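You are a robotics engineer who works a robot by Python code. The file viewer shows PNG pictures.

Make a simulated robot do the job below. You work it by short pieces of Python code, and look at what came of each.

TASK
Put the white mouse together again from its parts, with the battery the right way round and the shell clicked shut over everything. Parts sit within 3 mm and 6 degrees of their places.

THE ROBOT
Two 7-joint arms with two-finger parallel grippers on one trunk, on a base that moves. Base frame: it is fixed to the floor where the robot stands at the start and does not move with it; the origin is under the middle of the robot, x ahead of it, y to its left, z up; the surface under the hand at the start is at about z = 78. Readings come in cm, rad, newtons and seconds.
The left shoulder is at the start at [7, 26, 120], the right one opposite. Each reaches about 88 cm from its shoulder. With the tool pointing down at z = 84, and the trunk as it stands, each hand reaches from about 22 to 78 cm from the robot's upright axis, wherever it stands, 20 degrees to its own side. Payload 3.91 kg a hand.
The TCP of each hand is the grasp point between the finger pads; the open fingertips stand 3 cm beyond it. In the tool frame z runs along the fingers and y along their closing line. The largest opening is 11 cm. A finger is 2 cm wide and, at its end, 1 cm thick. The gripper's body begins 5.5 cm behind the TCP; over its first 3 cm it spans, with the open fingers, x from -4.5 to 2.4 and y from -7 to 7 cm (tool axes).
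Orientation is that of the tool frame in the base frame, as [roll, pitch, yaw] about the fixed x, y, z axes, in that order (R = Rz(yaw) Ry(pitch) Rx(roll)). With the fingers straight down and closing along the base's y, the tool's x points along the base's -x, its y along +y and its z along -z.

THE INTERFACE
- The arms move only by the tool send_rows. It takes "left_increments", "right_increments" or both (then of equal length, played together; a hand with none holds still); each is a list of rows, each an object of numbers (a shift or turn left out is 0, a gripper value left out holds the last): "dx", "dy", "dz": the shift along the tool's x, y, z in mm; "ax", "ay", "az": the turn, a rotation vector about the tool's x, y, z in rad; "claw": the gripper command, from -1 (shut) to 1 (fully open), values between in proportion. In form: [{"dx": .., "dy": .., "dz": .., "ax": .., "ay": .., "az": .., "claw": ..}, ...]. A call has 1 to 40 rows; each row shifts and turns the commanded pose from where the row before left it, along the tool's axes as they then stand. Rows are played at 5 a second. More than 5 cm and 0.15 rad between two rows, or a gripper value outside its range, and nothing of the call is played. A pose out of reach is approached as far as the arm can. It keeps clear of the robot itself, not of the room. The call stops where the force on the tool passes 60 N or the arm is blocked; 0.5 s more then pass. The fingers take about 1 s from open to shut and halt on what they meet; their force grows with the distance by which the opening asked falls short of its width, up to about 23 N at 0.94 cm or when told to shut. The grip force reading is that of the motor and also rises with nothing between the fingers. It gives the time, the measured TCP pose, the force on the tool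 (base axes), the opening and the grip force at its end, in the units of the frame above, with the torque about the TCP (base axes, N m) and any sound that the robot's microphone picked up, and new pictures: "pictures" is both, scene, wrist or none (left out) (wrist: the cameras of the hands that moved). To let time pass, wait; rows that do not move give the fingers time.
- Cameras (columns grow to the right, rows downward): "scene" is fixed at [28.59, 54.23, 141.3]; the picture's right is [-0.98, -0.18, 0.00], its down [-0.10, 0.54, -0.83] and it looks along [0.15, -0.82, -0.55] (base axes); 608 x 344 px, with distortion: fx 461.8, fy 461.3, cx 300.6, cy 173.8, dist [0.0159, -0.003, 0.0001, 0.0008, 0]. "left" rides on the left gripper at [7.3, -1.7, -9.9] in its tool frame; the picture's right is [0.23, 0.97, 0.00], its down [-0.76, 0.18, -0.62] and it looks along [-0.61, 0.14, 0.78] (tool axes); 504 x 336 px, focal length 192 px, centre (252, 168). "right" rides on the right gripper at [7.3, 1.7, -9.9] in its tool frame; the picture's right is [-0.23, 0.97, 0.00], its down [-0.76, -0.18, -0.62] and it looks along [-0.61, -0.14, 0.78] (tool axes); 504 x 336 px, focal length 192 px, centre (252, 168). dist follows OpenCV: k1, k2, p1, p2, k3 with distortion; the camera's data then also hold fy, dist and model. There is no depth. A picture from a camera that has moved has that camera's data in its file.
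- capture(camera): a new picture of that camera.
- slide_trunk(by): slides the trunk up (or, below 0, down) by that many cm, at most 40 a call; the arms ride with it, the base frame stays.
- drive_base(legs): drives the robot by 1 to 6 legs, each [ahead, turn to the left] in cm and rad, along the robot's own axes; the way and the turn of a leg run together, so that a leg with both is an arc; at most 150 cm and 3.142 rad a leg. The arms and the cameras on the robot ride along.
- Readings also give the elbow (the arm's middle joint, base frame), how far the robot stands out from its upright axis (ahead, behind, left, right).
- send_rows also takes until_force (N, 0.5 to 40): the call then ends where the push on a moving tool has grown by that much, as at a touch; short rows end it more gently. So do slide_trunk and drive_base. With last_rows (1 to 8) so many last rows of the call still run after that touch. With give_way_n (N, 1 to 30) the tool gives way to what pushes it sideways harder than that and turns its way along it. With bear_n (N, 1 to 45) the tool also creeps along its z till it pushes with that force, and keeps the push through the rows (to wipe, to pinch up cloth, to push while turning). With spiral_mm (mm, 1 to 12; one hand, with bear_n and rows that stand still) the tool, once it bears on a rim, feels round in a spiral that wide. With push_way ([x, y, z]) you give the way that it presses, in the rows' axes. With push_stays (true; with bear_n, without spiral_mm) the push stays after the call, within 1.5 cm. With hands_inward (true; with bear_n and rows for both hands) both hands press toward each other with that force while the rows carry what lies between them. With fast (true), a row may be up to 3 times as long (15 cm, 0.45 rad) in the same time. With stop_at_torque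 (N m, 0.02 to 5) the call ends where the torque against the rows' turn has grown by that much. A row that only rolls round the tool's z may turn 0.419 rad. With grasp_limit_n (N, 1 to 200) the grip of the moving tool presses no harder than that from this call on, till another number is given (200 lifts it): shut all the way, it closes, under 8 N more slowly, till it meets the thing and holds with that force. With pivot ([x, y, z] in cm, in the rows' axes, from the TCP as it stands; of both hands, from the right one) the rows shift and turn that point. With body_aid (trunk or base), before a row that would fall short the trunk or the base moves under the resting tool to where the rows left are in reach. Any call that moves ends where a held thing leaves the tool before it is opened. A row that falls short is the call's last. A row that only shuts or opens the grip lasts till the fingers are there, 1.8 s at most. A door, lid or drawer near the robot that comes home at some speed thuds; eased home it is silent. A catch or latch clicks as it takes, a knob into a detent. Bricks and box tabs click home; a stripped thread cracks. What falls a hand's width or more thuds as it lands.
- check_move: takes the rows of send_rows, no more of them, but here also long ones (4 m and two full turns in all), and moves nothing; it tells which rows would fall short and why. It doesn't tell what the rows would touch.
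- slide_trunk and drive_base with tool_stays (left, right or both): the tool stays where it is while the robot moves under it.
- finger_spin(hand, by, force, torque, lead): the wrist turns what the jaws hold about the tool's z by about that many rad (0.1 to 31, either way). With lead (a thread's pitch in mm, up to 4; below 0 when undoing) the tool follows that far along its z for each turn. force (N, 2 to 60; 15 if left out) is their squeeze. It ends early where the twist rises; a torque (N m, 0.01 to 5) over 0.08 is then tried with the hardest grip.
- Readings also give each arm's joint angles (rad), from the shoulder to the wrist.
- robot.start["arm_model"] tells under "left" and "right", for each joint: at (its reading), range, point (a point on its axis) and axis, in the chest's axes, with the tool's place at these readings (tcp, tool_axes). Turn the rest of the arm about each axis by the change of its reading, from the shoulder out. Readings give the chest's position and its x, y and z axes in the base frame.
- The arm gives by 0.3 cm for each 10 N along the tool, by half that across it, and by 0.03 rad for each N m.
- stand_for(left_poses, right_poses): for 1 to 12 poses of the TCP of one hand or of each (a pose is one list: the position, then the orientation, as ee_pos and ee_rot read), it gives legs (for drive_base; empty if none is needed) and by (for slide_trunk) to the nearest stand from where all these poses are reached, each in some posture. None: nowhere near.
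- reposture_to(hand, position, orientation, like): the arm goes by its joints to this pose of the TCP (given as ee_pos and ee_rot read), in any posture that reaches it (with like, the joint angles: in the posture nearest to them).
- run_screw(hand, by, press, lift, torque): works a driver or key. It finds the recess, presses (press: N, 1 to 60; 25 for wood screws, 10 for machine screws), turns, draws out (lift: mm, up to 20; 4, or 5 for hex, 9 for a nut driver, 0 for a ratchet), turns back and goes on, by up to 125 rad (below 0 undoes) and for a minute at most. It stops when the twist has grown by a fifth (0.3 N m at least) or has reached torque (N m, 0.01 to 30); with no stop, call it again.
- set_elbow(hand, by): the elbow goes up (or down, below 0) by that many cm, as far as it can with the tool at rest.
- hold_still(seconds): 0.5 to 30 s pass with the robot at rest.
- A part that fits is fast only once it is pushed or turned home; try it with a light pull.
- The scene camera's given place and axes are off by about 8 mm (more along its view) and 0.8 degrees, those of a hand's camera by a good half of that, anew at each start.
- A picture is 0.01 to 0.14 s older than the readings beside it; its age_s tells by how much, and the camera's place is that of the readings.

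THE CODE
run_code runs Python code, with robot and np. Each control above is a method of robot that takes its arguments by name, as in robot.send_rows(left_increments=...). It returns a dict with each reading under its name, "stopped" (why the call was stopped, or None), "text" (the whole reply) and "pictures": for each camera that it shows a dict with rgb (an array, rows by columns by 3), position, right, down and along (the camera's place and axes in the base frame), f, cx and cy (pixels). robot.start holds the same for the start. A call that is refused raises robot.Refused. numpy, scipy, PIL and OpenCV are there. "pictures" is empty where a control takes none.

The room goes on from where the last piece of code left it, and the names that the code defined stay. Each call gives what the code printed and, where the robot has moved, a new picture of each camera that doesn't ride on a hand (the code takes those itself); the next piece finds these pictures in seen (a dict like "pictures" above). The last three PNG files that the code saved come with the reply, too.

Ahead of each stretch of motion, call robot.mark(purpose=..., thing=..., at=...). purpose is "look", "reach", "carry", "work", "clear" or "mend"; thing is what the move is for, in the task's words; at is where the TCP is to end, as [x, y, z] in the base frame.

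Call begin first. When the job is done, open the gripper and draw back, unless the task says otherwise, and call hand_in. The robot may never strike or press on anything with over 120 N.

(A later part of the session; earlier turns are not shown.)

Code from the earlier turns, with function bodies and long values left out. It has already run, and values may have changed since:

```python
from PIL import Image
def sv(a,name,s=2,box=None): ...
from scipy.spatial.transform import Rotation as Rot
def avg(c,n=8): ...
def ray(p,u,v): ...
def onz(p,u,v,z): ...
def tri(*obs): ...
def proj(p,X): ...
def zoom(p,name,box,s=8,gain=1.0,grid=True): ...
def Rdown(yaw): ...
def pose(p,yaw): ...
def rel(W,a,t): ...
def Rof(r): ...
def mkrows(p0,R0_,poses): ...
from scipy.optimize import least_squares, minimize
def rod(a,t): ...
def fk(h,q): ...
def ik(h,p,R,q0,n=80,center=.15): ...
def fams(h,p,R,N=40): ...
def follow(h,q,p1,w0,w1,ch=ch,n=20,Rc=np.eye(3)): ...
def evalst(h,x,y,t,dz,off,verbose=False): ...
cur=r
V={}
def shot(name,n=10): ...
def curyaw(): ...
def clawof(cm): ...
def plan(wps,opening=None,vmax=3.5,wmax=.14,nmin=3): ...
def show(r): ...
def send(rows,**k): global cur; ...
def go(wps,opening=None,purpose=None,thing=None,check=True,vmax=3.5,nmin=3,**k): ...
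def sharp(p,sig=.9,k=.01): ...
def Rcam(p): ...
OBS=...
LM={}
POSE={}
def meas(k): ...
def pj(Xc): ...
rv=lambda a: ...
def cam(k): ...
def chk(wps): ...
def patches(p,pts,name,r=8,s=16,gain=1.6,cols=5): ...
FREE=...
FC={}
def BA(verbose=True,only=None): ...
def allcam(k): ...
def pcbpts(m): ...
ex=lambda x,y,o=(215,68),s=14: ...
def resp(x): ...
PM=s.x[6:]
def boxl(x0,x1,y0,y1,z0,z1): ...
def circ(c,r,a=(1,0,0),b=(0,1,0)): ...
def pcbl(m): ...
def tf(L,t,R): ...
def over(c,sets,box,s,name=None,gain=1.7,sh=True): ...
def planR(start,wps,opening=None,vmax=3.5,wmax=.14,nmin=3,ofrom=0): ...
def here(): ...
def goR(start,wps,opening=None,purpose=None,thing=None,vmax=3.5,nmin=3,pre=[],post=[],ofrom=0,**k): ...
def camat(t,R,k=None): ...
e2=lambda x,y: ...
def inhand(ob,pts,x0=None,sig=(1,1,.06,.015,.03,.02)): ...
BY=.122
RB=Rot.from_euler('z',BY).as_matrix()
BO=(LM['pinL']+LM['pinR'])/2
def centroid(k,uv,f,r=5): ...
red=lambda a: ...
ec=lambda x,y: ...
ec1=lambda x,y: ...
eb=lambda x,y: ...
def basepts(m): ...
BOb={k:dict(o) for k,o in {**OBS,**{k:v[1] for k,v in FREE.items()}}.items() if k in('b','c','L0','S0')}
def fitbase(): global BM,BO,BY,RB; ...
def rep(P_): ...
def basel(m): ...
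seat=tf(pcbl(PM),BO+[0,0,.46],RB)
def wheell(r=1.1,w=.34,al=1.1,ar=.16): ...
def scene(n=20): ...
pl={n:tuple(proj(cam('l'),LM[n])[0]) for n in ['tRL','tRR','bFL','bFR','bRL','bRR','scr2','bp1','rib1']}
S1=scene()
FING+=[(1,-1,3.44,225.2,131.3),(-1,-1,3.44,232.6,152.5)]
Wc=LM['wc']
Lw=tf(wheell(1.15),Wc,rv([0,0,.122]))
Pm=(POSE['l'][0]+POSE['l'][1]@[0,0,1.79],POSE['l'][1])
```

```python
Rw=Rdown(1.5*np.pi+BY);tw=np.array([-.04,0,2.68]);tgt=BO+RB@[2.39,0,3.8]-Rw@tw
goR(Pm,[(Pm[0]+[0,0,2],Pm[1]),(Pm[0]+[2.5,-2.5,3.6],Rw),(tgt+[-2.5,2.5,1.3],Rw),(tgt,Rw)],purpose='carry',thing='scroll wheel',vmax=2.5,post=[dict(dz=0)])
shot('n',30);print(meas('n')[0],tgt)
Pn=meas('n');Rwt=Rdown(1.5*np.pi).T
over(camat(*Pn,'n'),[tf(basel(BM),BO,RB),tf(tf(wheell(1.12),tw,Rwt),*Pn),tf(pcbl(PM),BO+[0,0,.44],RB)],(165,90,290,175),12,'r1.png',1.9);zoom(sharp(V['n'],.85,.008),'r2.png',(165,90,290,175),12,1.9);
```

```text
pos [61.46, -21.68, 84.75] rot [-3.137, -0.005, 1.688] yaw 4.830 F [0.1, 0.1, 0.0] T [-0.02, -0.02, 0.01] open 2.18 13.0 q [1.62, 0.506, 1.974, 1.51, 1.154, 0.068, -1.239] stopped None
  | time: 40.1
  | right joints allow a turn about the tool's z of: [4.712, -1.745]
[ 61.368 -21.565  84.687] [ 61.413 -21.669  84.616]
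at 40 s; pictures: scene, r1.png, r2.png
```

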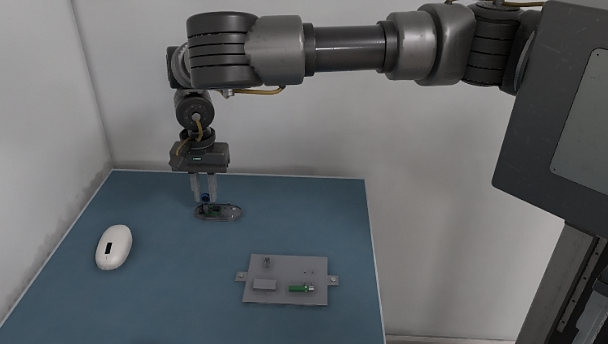

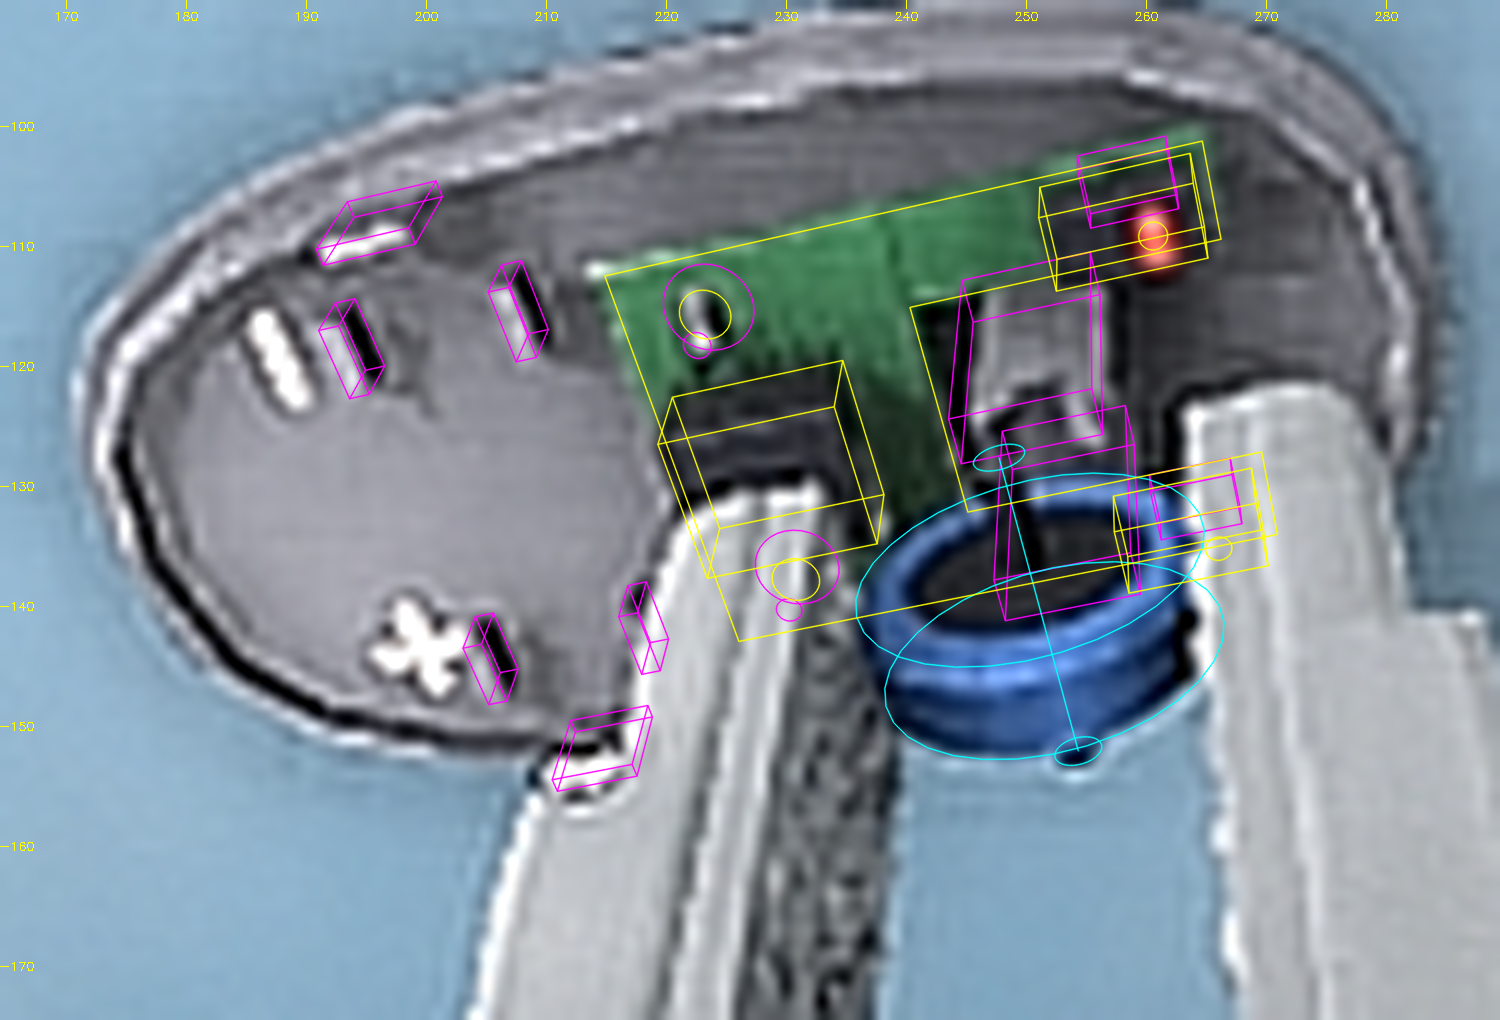

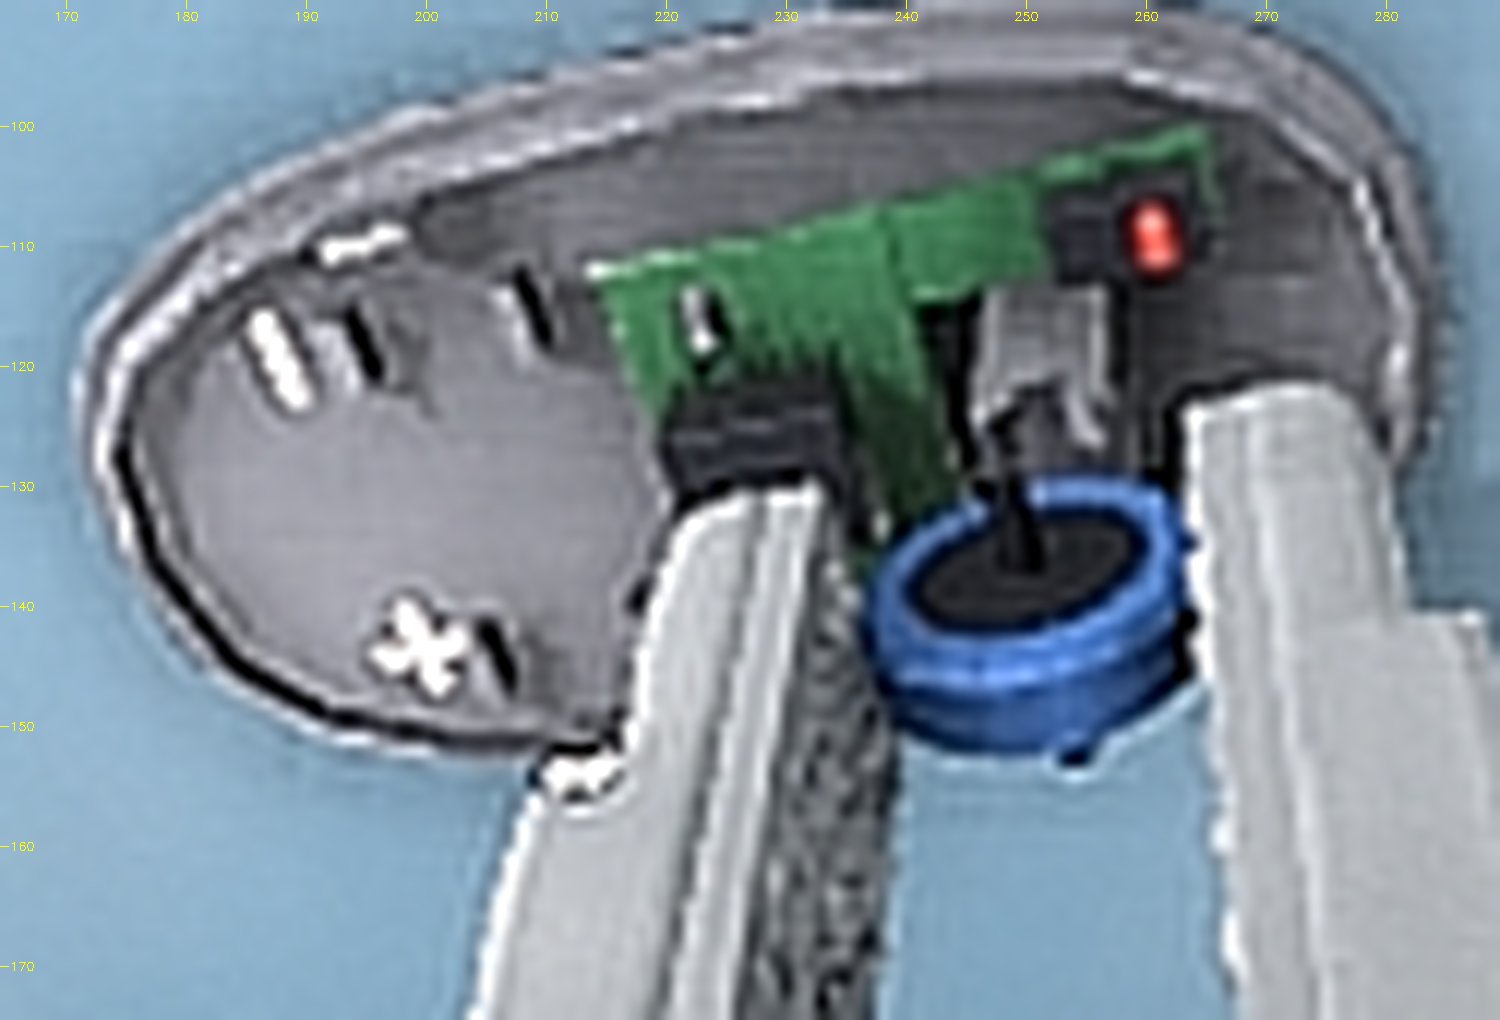

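```python
en=lambda x,y:ex(x,y,(165,90),12)
BOb['n']=dict(minus=en(279,360),plus=en(421,648),cm=en(360,244),pinL=en(704,341),r0L=en(510,324)+(.5,),r1L=en(343,362)+(.5,))
hv=['b','c','h','i','n'];HP=fitbase()
def onplane(c,uv,t,R,ax,val):
    o,d=ray(c,*uv);o=(o-t)@R;d=d@R;return o+d*(val-o[ax])/d[ax]
cn=camat(*HP['n'],'n')
for xy in [(982,300),(974,400),(1107,300),(1108,400),(1037,385),(1060,400)]: print(onplane(cn,en(*xy),BO,RB,1,.8))
for k,pts in dict(c=[ec(742,470),ec(750,552),ec(378,575),ec(395,652)],i=[e2(367,540),e2(622,480),e2(422,714),e2(672,660)]).items():
    print(k,[onplane(camat(*HP[k]),uv,BO,RB,2,2.31) for uv in pts])
ct=camat(np.zeros(3),np.eye(3))
print('hub centre in tool',[onplane(ct,en(1027,568),np.zeros(3),np.eye(3),2,z) for z in (2.6,2.7,2.8)],'axle end',onplane(ct,en(1076,755),np.zeros(3),np.eye(3),2,2.7))
print('wheel in base',(HP['n'][0]+HP['n'][1]@tw-BO)@RB)
zoom(sharp(V['n'],.85,.008),'r2.png',(230,105,272,160),20,2.4);
S1=scene();over(S1,[tf(basel(BM),BO,RB),tf(tf(wheell(1.12),tw,Rwt),*HP['n'])],(188,186,228,222),28,'r1.png',2.2,False);
```

```text
res h fLr [ 0.585 -0.629]
res h fRr [ 0.406 -0.726]
25.66466557148299 [ 59.056 -21.983  78.14 ] 0.11869559754820977 {'py': 1.13, 'pz': 0.93, 'mx': -3.41, 'my': 1.33, 'cx': -2.08, 'cy': 2.34, 'cz': 0.88, 'ff': 2.71, 'fr': 1.97, 'fy': 0.63, 'fz': 2.31, 'p0': 2.9, 'p1': 3.55, 'pi': 1.09, 'po': 1.53, 'ph': 0.27, 'br': 0.33, 'r0': -1.41, 'r1': -2.75, 'ry': 1.41, 'rh': 0.5}
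b [ 54.798 -23.077  88.998] [ 0.021 -0.018 -0.016 -0.    -0.    -0.   ] [0.027 0.035 0.073]
c [ 55.584 -21.932  84.451] [-0.002 -0.016 -0.037  0.     0.     0.   ] [0.022 0.014 0.058]
h [ 59.    -21.97   84.543] [ 0.069  0.042  0.055  0.     0.    -0.   ] [0.037 0.018 0.066]
i [ 59.193 -22.104  82.828] [-0.052  0.039  0.029  0.    -0.     0.001] [0.041 0.017 0.067]
n [ 61.356 -21.592  84.65 ] [-0.012 -0.027 -0.037 -0.    -0.    -0.   ] [0.029 0.036 0.07 ]
[2.013 0.8   0.489]
[2.011 0.8   2.13 ]
[2.942 0.8   0.968]
[2.931 0.8   2.555]
[2.448 0.8   2.105]
[2.608 0.8   2.406]
c [array([ 2.829, -0.66 ,  2.31 ]), array([ 2.597, -0.63 ,  2.31 ]), array([2.82 , 0.627, 2.31 ]), array([2.591, 0.639, 2.31 ])]
i [array([2.832, 0.627, 2.31 ]), array([ 2.846, -0.626,  2.31 ]), array([1.911, 0.622, 2.31 ]), array([ 1.915, -0.655,  2.31 ])]
hub centre in tool [array([0.322, 0.002, 2.6  ]), array([ 0.267, -0.012,  2.7  ]), array([ 0.211, -0.027,  2.8  ])] axle end [-1.186 -0.023  2.7  ]
wheel in base [2.322 0.087 3.83 ]
at 40 s; pictures: r2.png, r1.png
```

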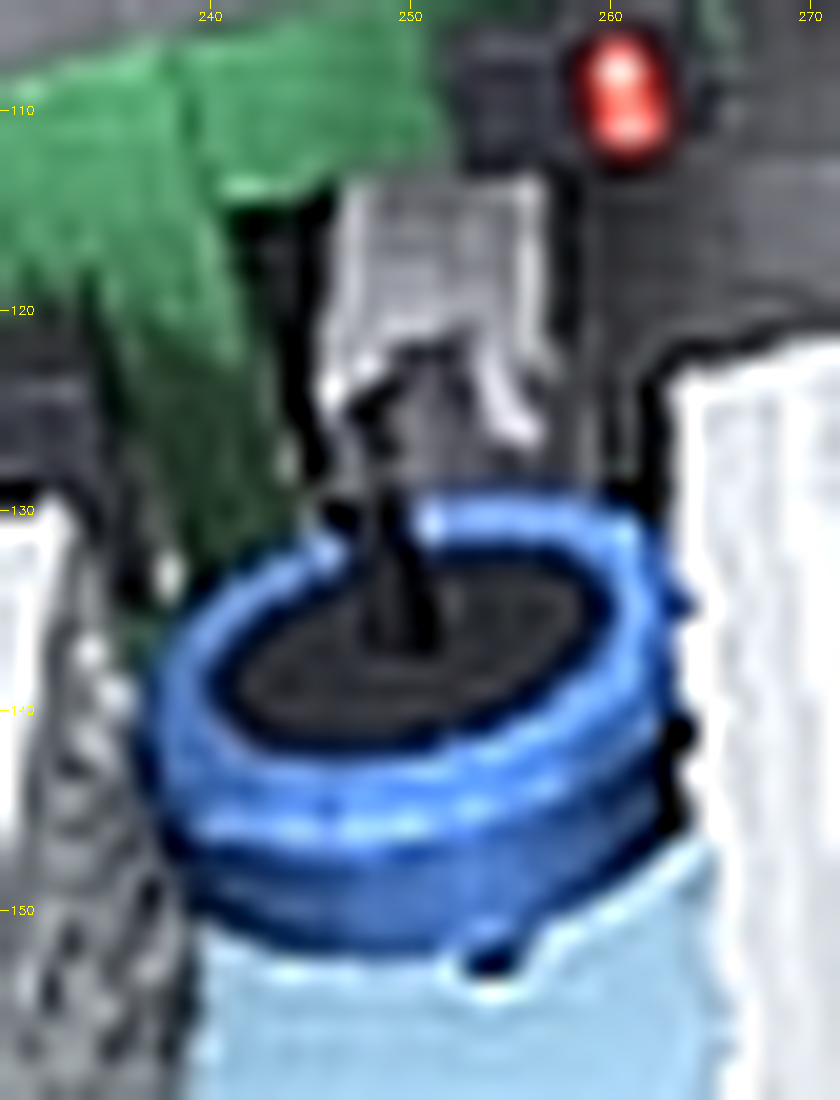

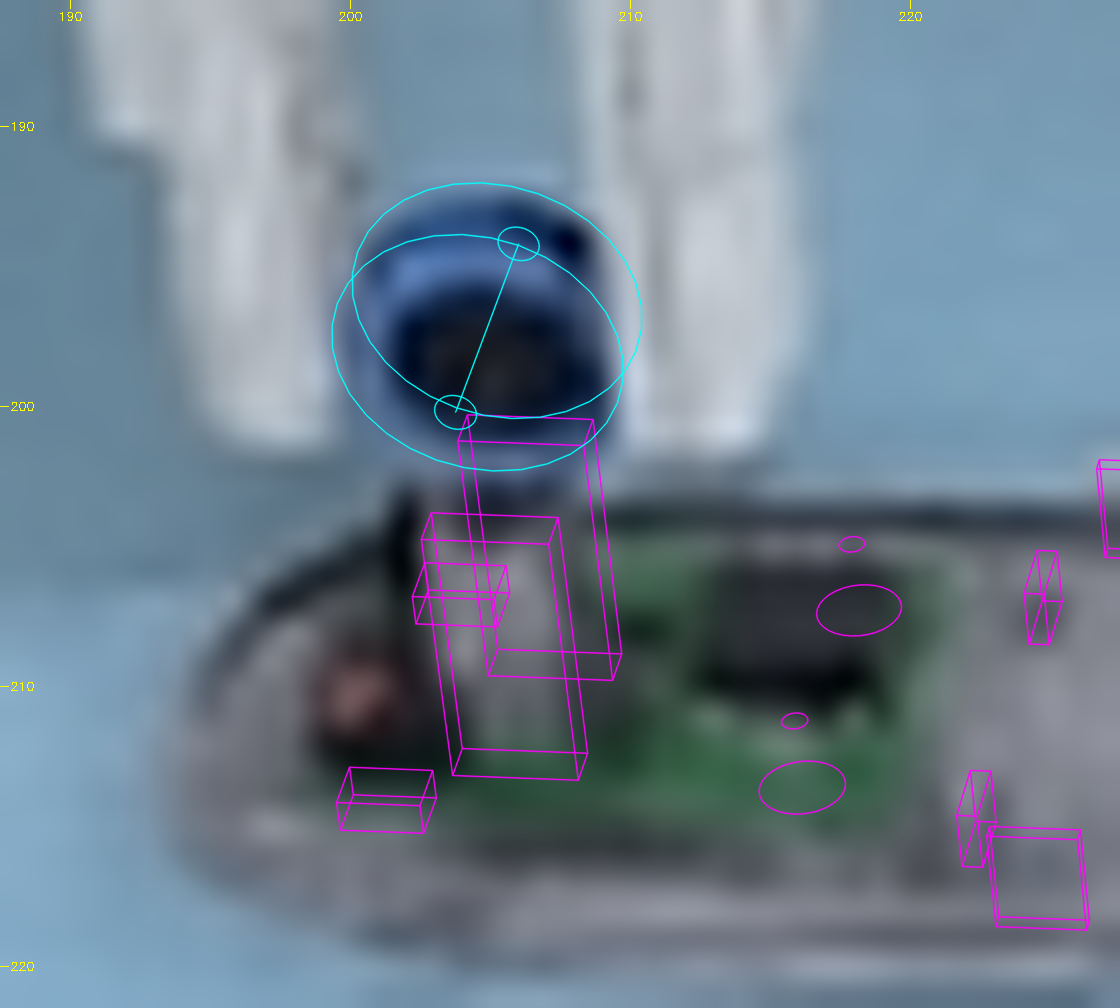

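```python
robot.mark(purpose='carry',thing='scroll wheel',at=[61.49,-21.67,83.7])
send([dict(dy=.6,dx=-.1,dz=1),dict(dy=.4,dz=2),dict(dz=2.5),dict(dz=2.5),dict(dz=1.5)],until_force=3)
shot('o',30);print(meas('o')[0])
lum=lambda a:a.mean(-1)
for k in 'no':
    P_=HP['n'] if k=='n' else (HP['n'][0]+[.14,-.07,-.95],HP['n'][1]);bp=basepts(BM)
    print(k,[(n,centroid(k,proj(camat(*P_),BO+RB@bp[n])[0],lum,6)) for n in ['plus','minus']])
zoom(sharp(V['o'],.85,.008),'r2.png',(160,90,285,175),12,1.9);
```

```text
pos [61.6, -21.57, 84.33] rot [-3.137, -0.005, 1.688] yaw 4.830 F [0.1, -0.8, 0.7] T [-0.03, 0.03, 0.0] open 2.18 13.4 q [1.611, 0.508, 1.981, 1.497, 1.15, 0.068, -1.229] stopped stopped in row 4 (right hand): the force on the tool changed by as much as was asked; the commanded pose now lies on the row's line, as far along as the tool got
  | time: 41.4
  | right joints allow a turn about the tool's z of: [4.712, -1.92]
  | stopped in row 4 (right hand): the force on the tool changed by as much as was asked; the commanded pose now lies on the row's line, as far along as the tool got
[ 61.547 -21.566  84.257]
n [('plus', array([199.506, 143.537])), ('minus', array([187.803, 119.545]))]
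o [('plus', array([197.454, 146.131])), ('minus', array([185.393, 122.274]))]
at 41 s; pictures: scene, r2.png
```

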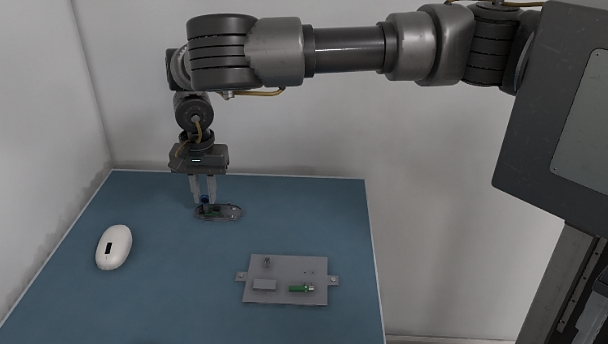

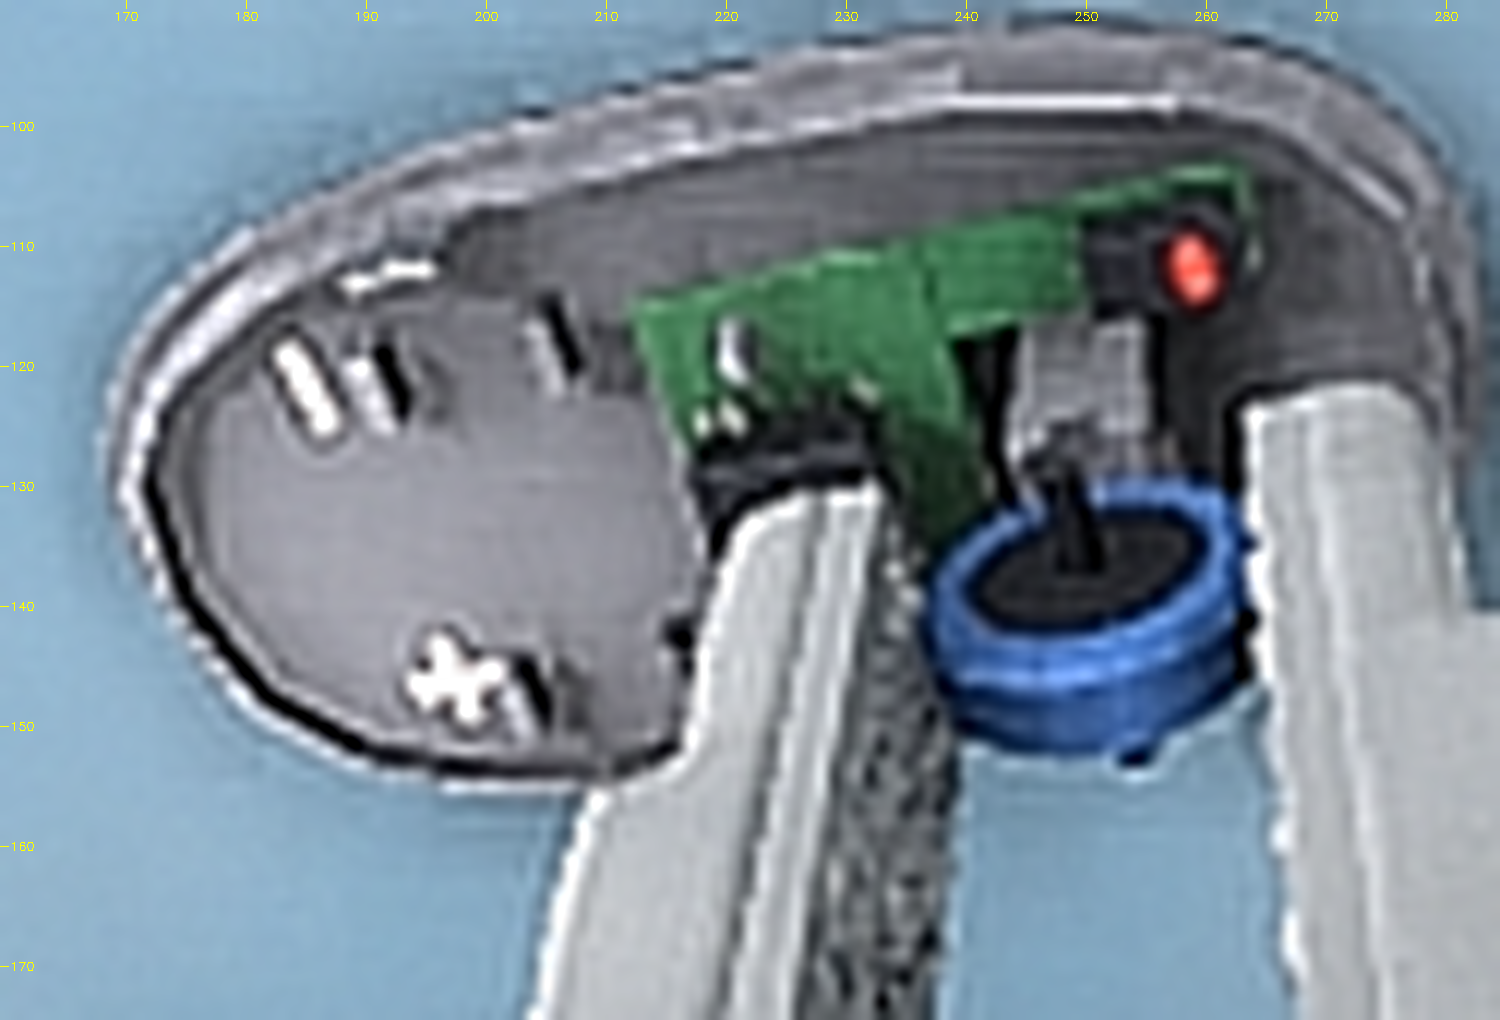

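```python
eo=lambda x,y:ex(x,y,(160,90),12)
BOb['n'].update(plus=(199.5,143.54),minus=(187.8,119.55))
BOb['o']=dict(plus=(197.45,146.13),minus=(185.39,122.27),cm=eo(390,277),pinL=eo(738,372),r0L=eo(543,358)+(.5,),r1L=eo(374,395)+(.5,))
hv=['b','c','h','i','n','o'];HP=fitbase()
for k in 'no': print('wheel in base',(HP[k][0]+HP[k][1]@tw-BO)@RB, centroid(k,(260,110.5),red))
co=camat(*HP['o'],'o')
zoom(sharp(V['o'],.85,.008),'r2.png',(230,105,272,160),20,2.4);
S1=scene();over(S1,[tf(basel(BM),BO,RB),tf(tf(wheell(1.12),tw,Rwt),*HP['o'])],(188,186,228,222),28,'r1.png',2.2,False);
print(robot.hold_still(seconds=.5)['text'])
```

```text
res b r0L [-0.612 -0.29 ]
res h fLr [ 0.589 -0.624]
res h fRr [ 0.408 -0.726]
27.769197671921386 [ 59.066 -21.985  78.137] 0.11897508749127529 {'py': 1.13, 'pz': 0.91, 'mx': -3.42, 'my': 1.33, 'cx': -2.08, 'cy': 2.34, 'cz': 0.89, 'ff': 2.71, 'fr': 1.96, 'fy': 0.63, 'fz': 2.31, 'p0': 2.89, 'p1': 3.55, 'pi': 1.09, 'po': 1.53, 'ph': 0.27, 'br': 0.33, 'r0': -1.41, 'r1': -2.75, 'ry': 1.4, 'rh': 0.51}
b [ 54.803 -23.082  88.999] [ 0.027 -0.023 -0.015 -0.    -0.    -0.   ] [0.027 0.035 0.072]
c [ 55.592 -21.935  84.451] [ 0.006 -0.019 -0.036  0.     0.001  0.001] [0.022 0.014 0.057]
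h [ 59.009 -21.973  84.545] [ 0.078  0.04   0.056  0.     0.    -0.   ] [0.036 0.017 0.066]
i [ 59.2   -22.107  82.828] [-0.045  0.037  0.029  0.    -0.     0.001] [0.041 0.017 0.067]
n [ 61.364 -21.592  84.65 ] [-0.004 -0.027 -0.038 -0.    -0.    -0.   ] [0.029 0.035 0.069]
o [ 61.499 -21.546  84.244] [-0.049  0.019 -0.013 -0.    -0.    -0.   ] [0.029 0.036 0.068]
wheel in base [2.32  0.089 3.832] [260.711 109.309]
wheel in base [2.459 0.118 3.427] [259.002 111.966]
time: 42.0
left_ee_pos: [3.97, 29.18, 110.25]
left_ee_rot: [3.137, 0.002, -2.239]
left_ft_force: [-0.4, 0.0, 0.7]
left_mean force: [-0.38, -0.12, -0.01]
left_ft_torque: [-0.05, -0.02, -0.01]
left_opening: 11.01
left_grip_force: 0.0
left_joint angles: [2.264, 0.255, -1.801, 2.231, -1.11, 0.497, -2.697]
left_elbow: [-15.35, 42.68, 143.71]
right_ee_pos: [61.6, -21.57, 84.32]
right_ee_rot: [-3.137, -0.005, 1.688]
right_ft_force: [-0.1, -0.6, 0.9]
right_mean force: [-0.06, -0.02, 0.4]
right_ft_torque: [0.01, -0.01, -0.03]
right_opening: 2.18
right_grip_force: 13.3
right_joint angles: [1.611, 0.508, 1.981, 1.497, 1.15, 0.066, -1.229]
right_elbow: [48.65, -4.61, 120.32]
trunk travel left (down, up): [-71.3, 22.7]
robot x, y, heading: [-12.66, -6.34, 0.902]
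stands out: [46.1, 28.4, 39.9, 73.4]
chest position: [-12.33, -6.0, 120.38]
chest axes: [[0.62, 0.7846, -0.0001], [-0.7846, 0.62, 0.0002], [0.0002, 0.0, 1.0]]
at 42 s; pictures: scene, r2.png, r1.png
```

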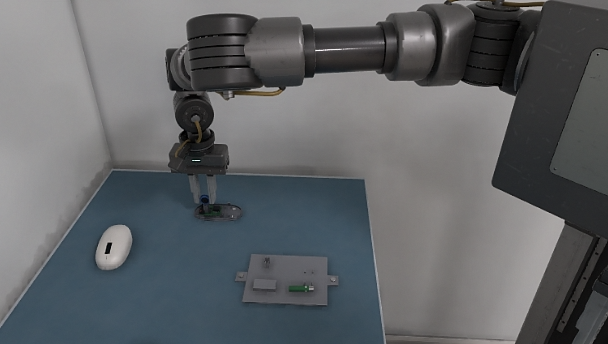

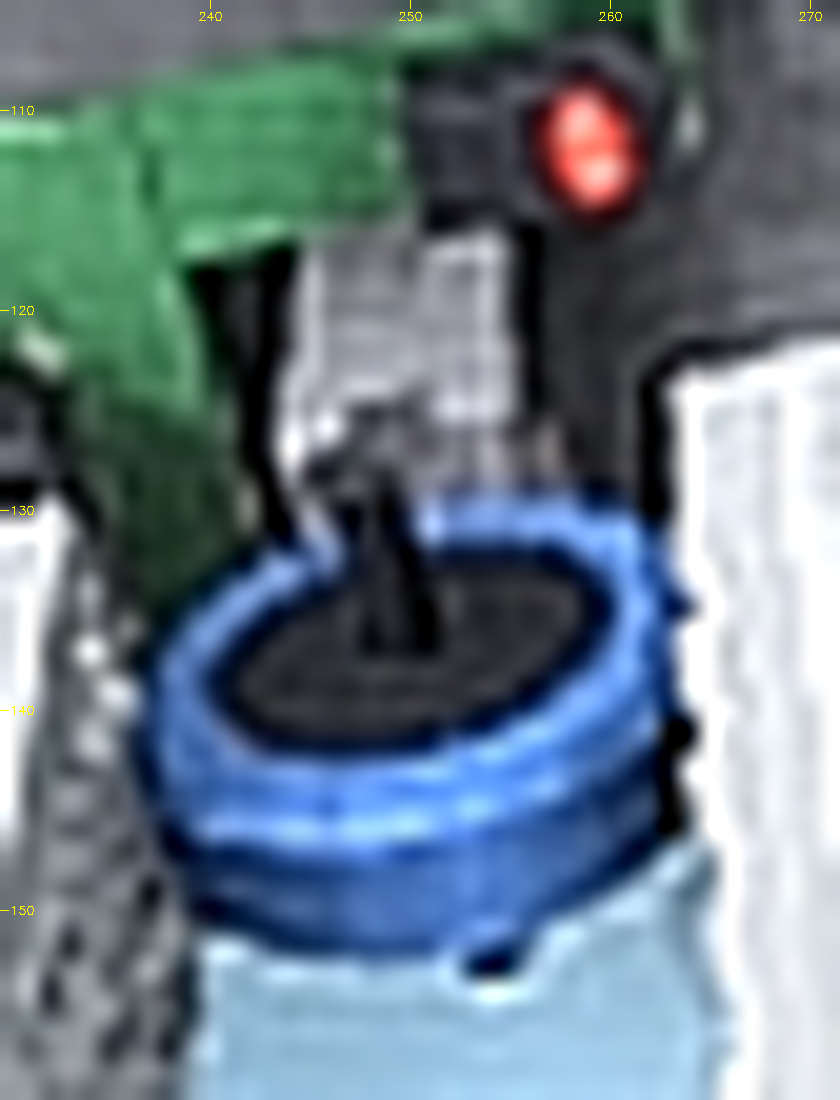

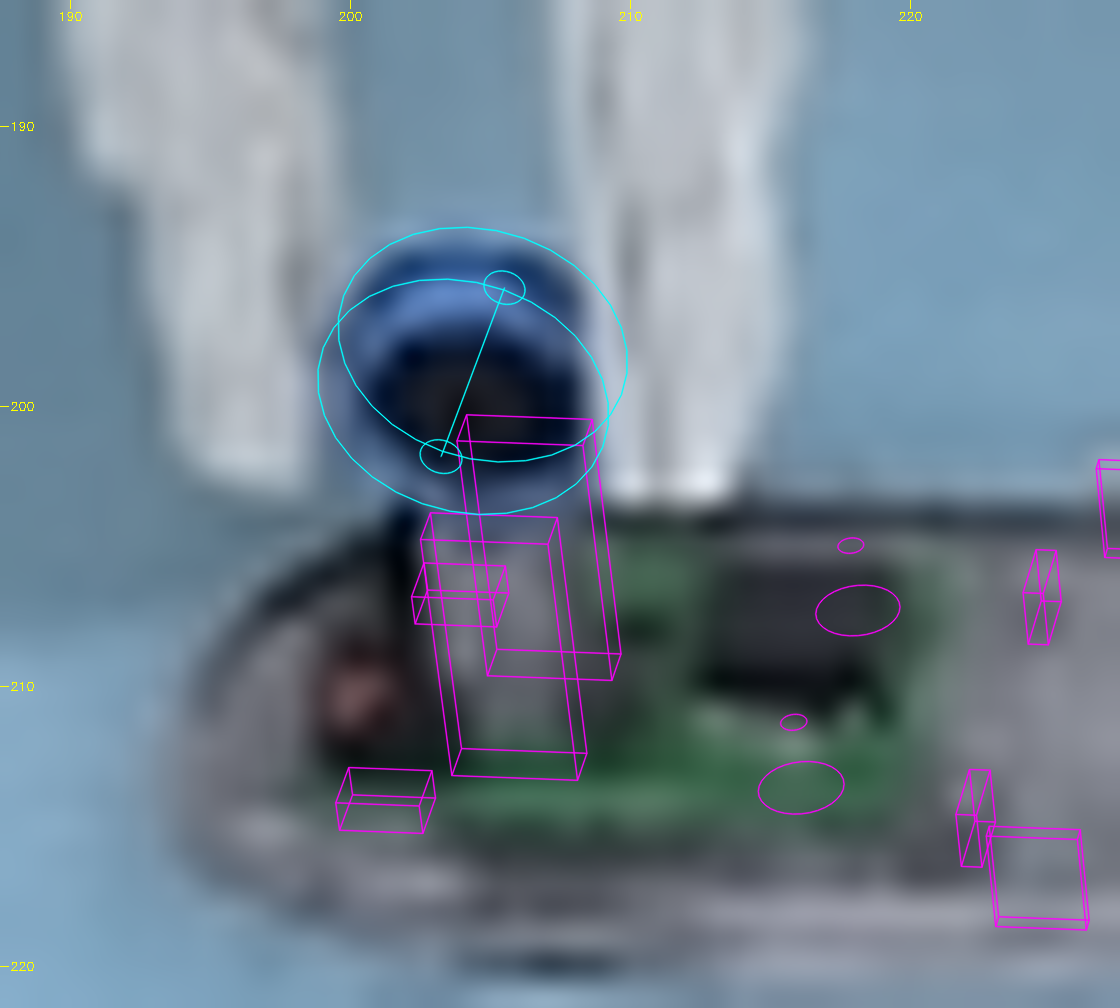

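```python
robot.mark(purpose='carry',thing='scroll wheel',at=[61.5,-21.67,82.7])
send([dict(dx=-.5,dz=-.5),dict(dx=-.7,dz=0),dict(dx=-.1,dz=.7),dict(dz=1),dict(dz=1.3)]+[dict(dz=1.5)]*4+[dict(dz=1)]*10,until_force=3)
shot('p',30);print(meas('p')[0])
def track(k,P_=None):
    P_=P_ or meas(k);bp=basepts(BM);o={}
    for n in ['plus','minus']:
        uv=proj(camat(*P_),BO+RB@bp[n])[0]
        for _ in range(3): uv=centroid(k,uv,lum,6)
        o[n]=tuple(uv)
    return o
def locate(k,ob,pts=None,P_=None,sg=.2):
    M=P_ or meas(k);pts=pts or basepts(BM)
    def r(y): 
        c=camat(M[0]+y[:3],rv(y[3:])@M[1]);return np.r_[y/([.08]*3+[.002]*3),np.concatenate([(proj(c,BO+RB@pts[n])[0]-uv[:2])/sg for n,uv in ob.items()])]
    s=least_squares(r,np.zeros(6));print('locate',k,s.x,round(s.cost,1));return M[0]+s.x[:3],rv(s.x[3:])@M[1]
HP['p']=locate('p',track('p'));print('wheel in base',(HP['p'][0]+HP['p'][1]@tw-BO)@RB)
zoom(sharp(V['p'],.85,.008),'r2.png',(160,95,285,180),12,1.9);
```

```text
pos [61.6, -21.79, 82.94] rot [-3.137, -0.005, 1.688] yaw 4.830 F [-0.4, -0.6, 0.6] T [0.01, 0.0, 0.01] open 2.18 13.6 q [1.583, 0.517, 2.005, 1.475, 1.138, 0.052, -1.218] stopped stopped in row 15 (right hand): the force on the tool changed by as much as was asked; the commanded pose now lies on the row's line, as far along as the tool got
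  | time: 45.5
  | right joints allow a turn about the tool's z of: [4.712, -1.92]
  | stopped in row 15 (right hand): the force on the tool changed by as much as was asked; the commanded pose now lies on the row's line, as far along as the tool got
[ 61.577 -21.731  82.927]
locate p [-0.064  0.024  0.024 -0.     0.    -0.001] 2.6
wheel in base [ 2.453 -0.043  2.134]
at 46 s; pictures: scene, r2.png
```

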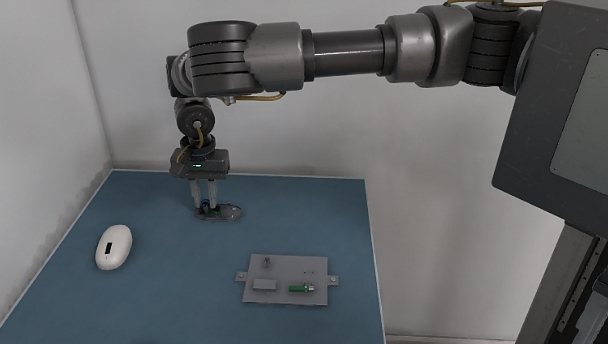

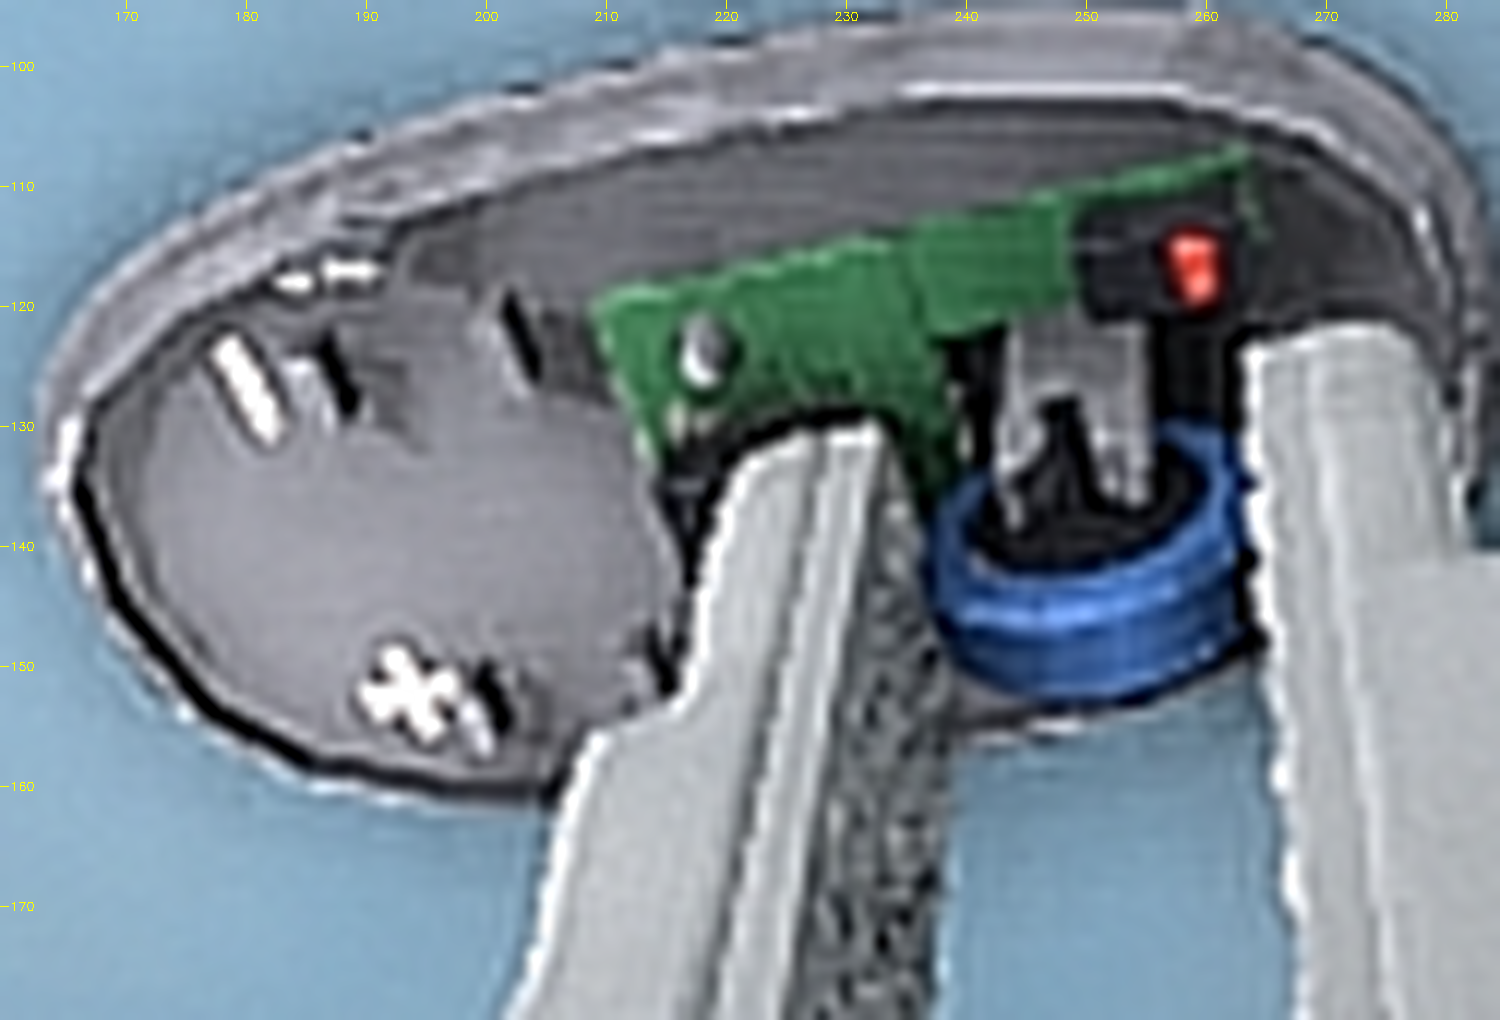

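```python
robot.mark(purpose='work',thing='scroll wheel',at=[61.5,-21.7,82.9])
send([dict(dz=.8),dict(dz=.8),dict(dz=.6),dict(dz=0),dict(dz=0),dict(dz=0)]);print(cur.get('right_mean force'))
shot('q',30);HP['q']=locate('q',track('q'));print('wheel in base',(HP['q'][0]+HP['q'][1]@tw-BO)@RB,track('p'),track('q'))
Image.fromarray(np.hstack([zoom(sharp(V[k],.85,.008),None,(234,112,268,158),15,2.4) for k in 'mpq'])).save('r2.png')
```

```text
pos [61.61, -21.79, 82.92] rot [-3.139, -0.003, 1.688] yaw 4.830 F [0.6, 1.2, 4.5] T [0.0, -0.02, -0.01] open 2.18 13.3 q [1.581, 0.517, 2.007, 1.473, 1.136, 0.051, -1.216] stopped None
  | time: 46.8
  | right joints allow a turn about the tool's z of: [4.712, -1.92]
[0.01, 0.31, 4.82]
locate q [-0.072  0.025  0.015 -0.     0.    -0.001] 1.7
wheel in base [ 2.461 -0.048  2.109] {'plus': (np.float64(193.77531284475967), np.float64(152.14562017336482)), 'minus': (np.float64(180.40953339671532), np.float64(127.13824730160506))} {'plus': (np.float64(193.47800550375817), np.float64(152.3566609849263)), 'minus': (np.float64(180.1539659208755), np.float64(127.2020409253019))}
at 47 s; pictures: scene, r2.png
```

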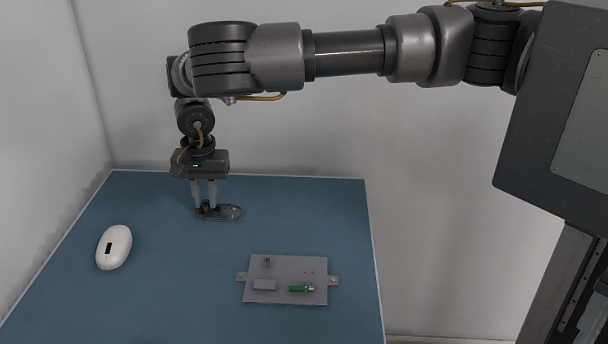

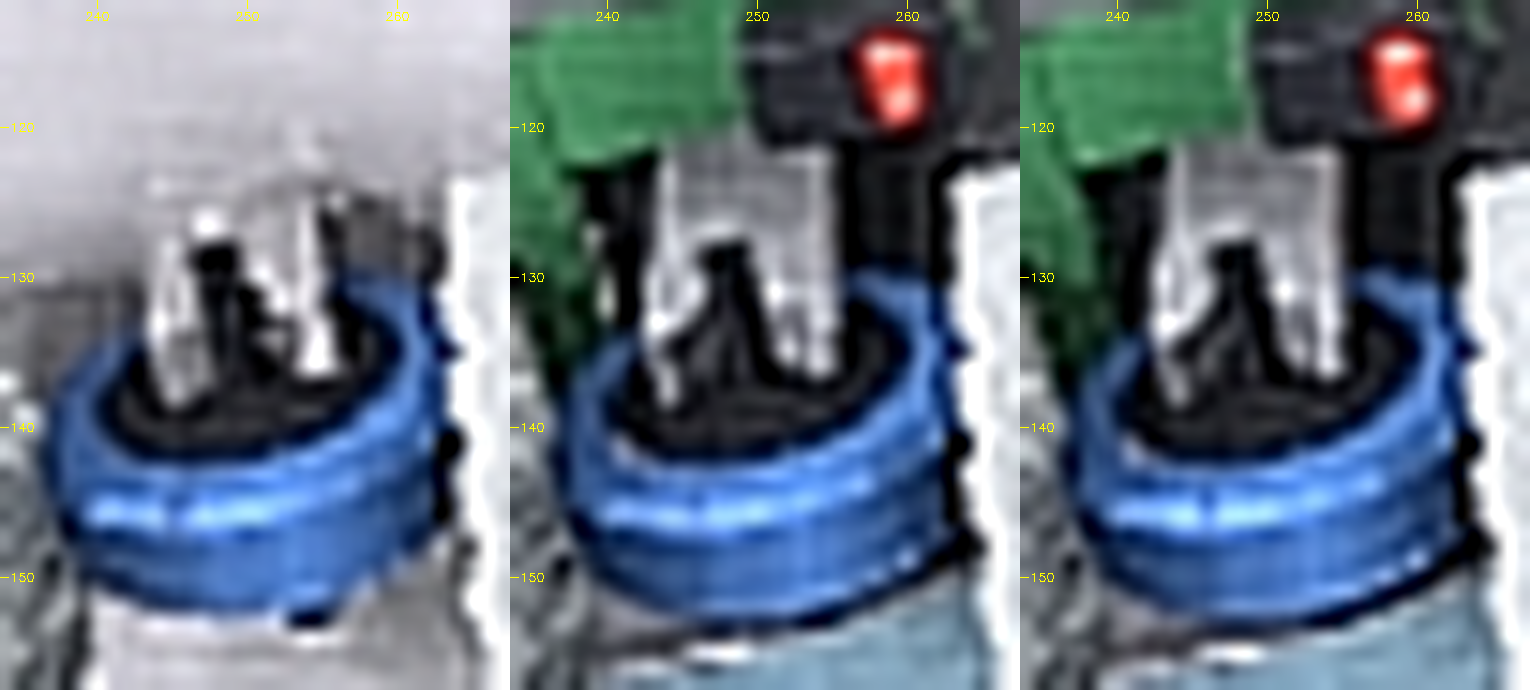

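```python
el=lambda x,y:ex(x,y,(100,40),16);ee=lambda x,y:ex(x,y,(150,75),14);ed=lambda x,y:ex(x,y,(190,100),13)
sil=[('l',el(*p)) for p in [(330,460),(1020,201),(480,692),(1150,445)]]+[('e',ee(*p)) for p in [(243,305),(480,715),(410,235),(620,640)]]+[('d',ed(*p)) for p in [(150,320),(300,610),(275,280),(395,530)]]
face=[('l',el(1093,322)),('e',ee(322,258)),('d',ed(205,285))]
pend=[('l',el(163,590)),('l',el(225,665)),('e',ee(640,945)),('e',ee(700,920)),('d',ed(405,772))]
def rb(x):
    A=x[:3];u=-Rot.from_euler('yz',x[3:5]).as_matrix()[:,0];r,L=x[5:];o=[]
    for k,uv in sil:
        p,d=ray(cam(k),*uv);n=np.cross(d,u);o.append(abs((p-A)@n)/np.linalg.norm(n)-r)
    for k,uv in face: o+=list((proj(cam(k),A)[0]-uv)*.08)
    for k,uv in pend:
        p,d=ray(cam(k),*uv);B=A+L*u;X=p+d*((B-p)@u)/(d@u);o.append((np.linalg.norm(X-B)-r)*.5)
    return np.array(o)/.025
s=least_squares(rb,[39.5,-2.3,78.9,0.1,.12,.52,4.4]);xb=s.x;print(s.cost,xb,np.sqrt(np.diag(np.linalg.inv(s.jac.T@s.jac))))
Rbat=Rot.from_euler('yz',xb[3:5]).as_matrix();Cb=xb[:3]-Rbat[:,0]*xb[6]/2;print(Cb)
def batl(r=xb[5],L=xb[6]): return [circ((x,0,0),r,a=(0,0,1)) for x in (-L/2,-L/2+.85,L/2)]
Lb=tf(batl(),Cb,Rbat)
over(cam('l'),[Lb],(100,40,185,110),12,'r0.png',1.3);over(FC['S0'],[Lb],(280,275,322,298),26,'r1.png',2,False);
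```

```text
11.624609161969161 [39.403 -2.215 78.829  0.001  0.184  0.504  4.393] [0.018 0.01  0.033 0.016 0.005 0.007 0.033]
[37.244 -2.617 78.83 ]
at 47 s; pictures: r0.png, r1.png
```

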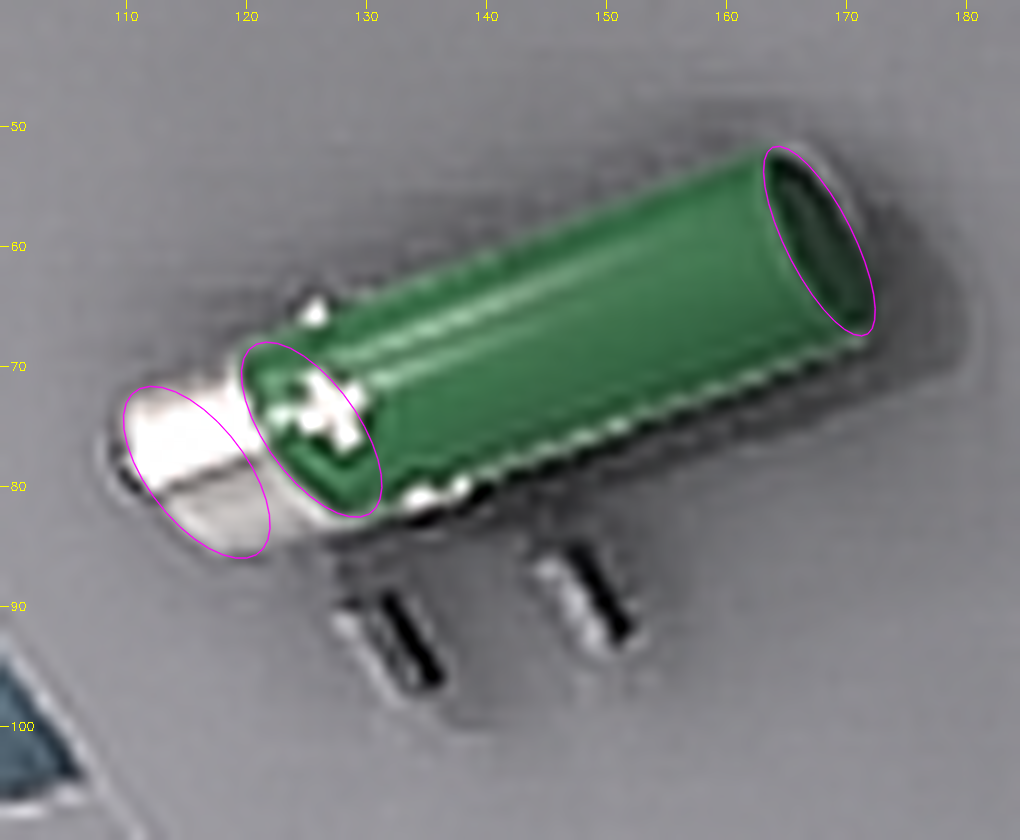

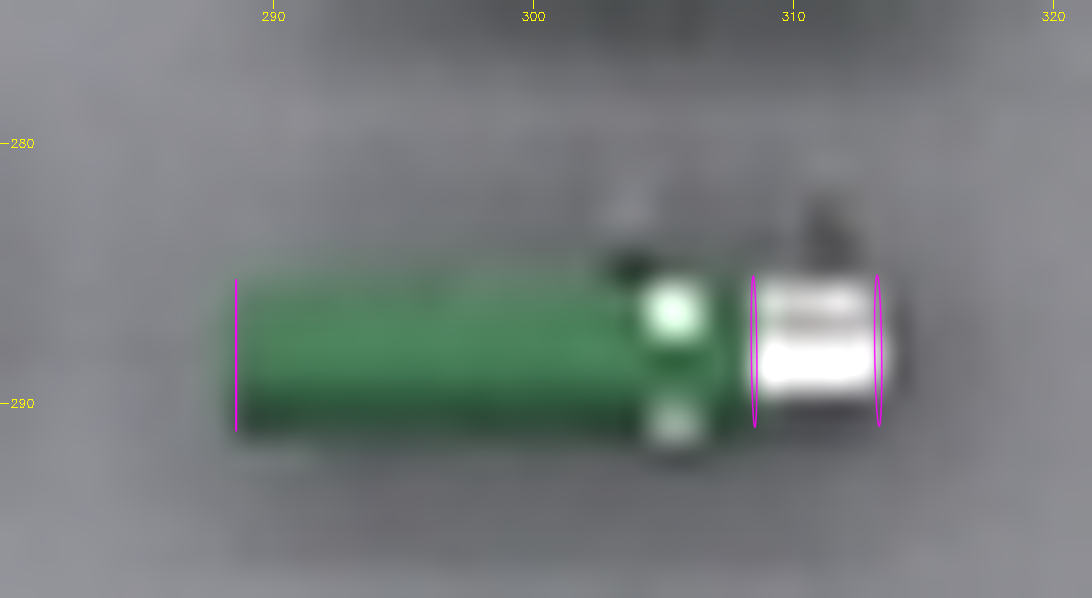

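```python
bp=basepts(BM)
for nm in ['cm','cp']:
    T=[]
    for k in ['b','c','n','o','p','q'] if nm=='cm' else ['b','c','n','h','i','i']:
        c=camat(*HP[k],k);u,v=proj(c,BO+RB@(bp[nm]*[1,.95,.5]))[0].round().astype(int)
        T.append(zoom(sharp(c,.85,.012),None,(u-12,v-12,u+12,v+12),20,1.6))
    Image.fromarray(np.vstack([np.hstack(T[:3]),np.hstack(T[3:])])).save(nm+'.png')
Z=np.zeros(3);I=np.eye(3)
print([onplane(ct,e2(*xy),Z,I,0,.96) for xy in [(727,745),(742,1000),(925,750),(968,900),(975,990),(1050,1000),(335,860),(297,1000),(490,800),(470,1000)]])
for k,pts in dict(n=[en(586,266),en(652,430)],o=[eo(631,304),eo(688,460)]).items(): print([onplane(camat(*HP[k]),uv,BO,RB,2,.44) for uv in pts])
print(onplane(camat(*HP['n']),en(660,440),BO,RB,2,1.22),onplane(camat(*HP['o']),eo(688,480),BO,RB,2,1.22))
```

```text
[array([0.96 , 0.631, 3.051]), array([0.96 , 0.666, 0.493]), array([0.96 , 1.652, 2.535]), array([0.96 , 1.742, 0.978]), array([0.96 , 1.708, 0.2  ]), array([0.96 , 2.019, 0.005]), array([ 0.96 , -1.496,  2.673]), array([ 0.96 , -1.545,  1.292]), array([ 0.96 , -0.664,  2.99 ]), array([ 0.96 , -0.646,  0.967])]
[array([-0.742,  1.675,  0.44 ]), array([-0.705,  0.333,  0.44 ])]
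[array([-0.681,  1.609,  0.44 ]), array([-0.699,  0.351,  0.44 ])]
[-0.436  0.587  1.22 ] [-0.502  0.553  1.22 ]
at 47 s; pictures: cm.png, cp.png
```

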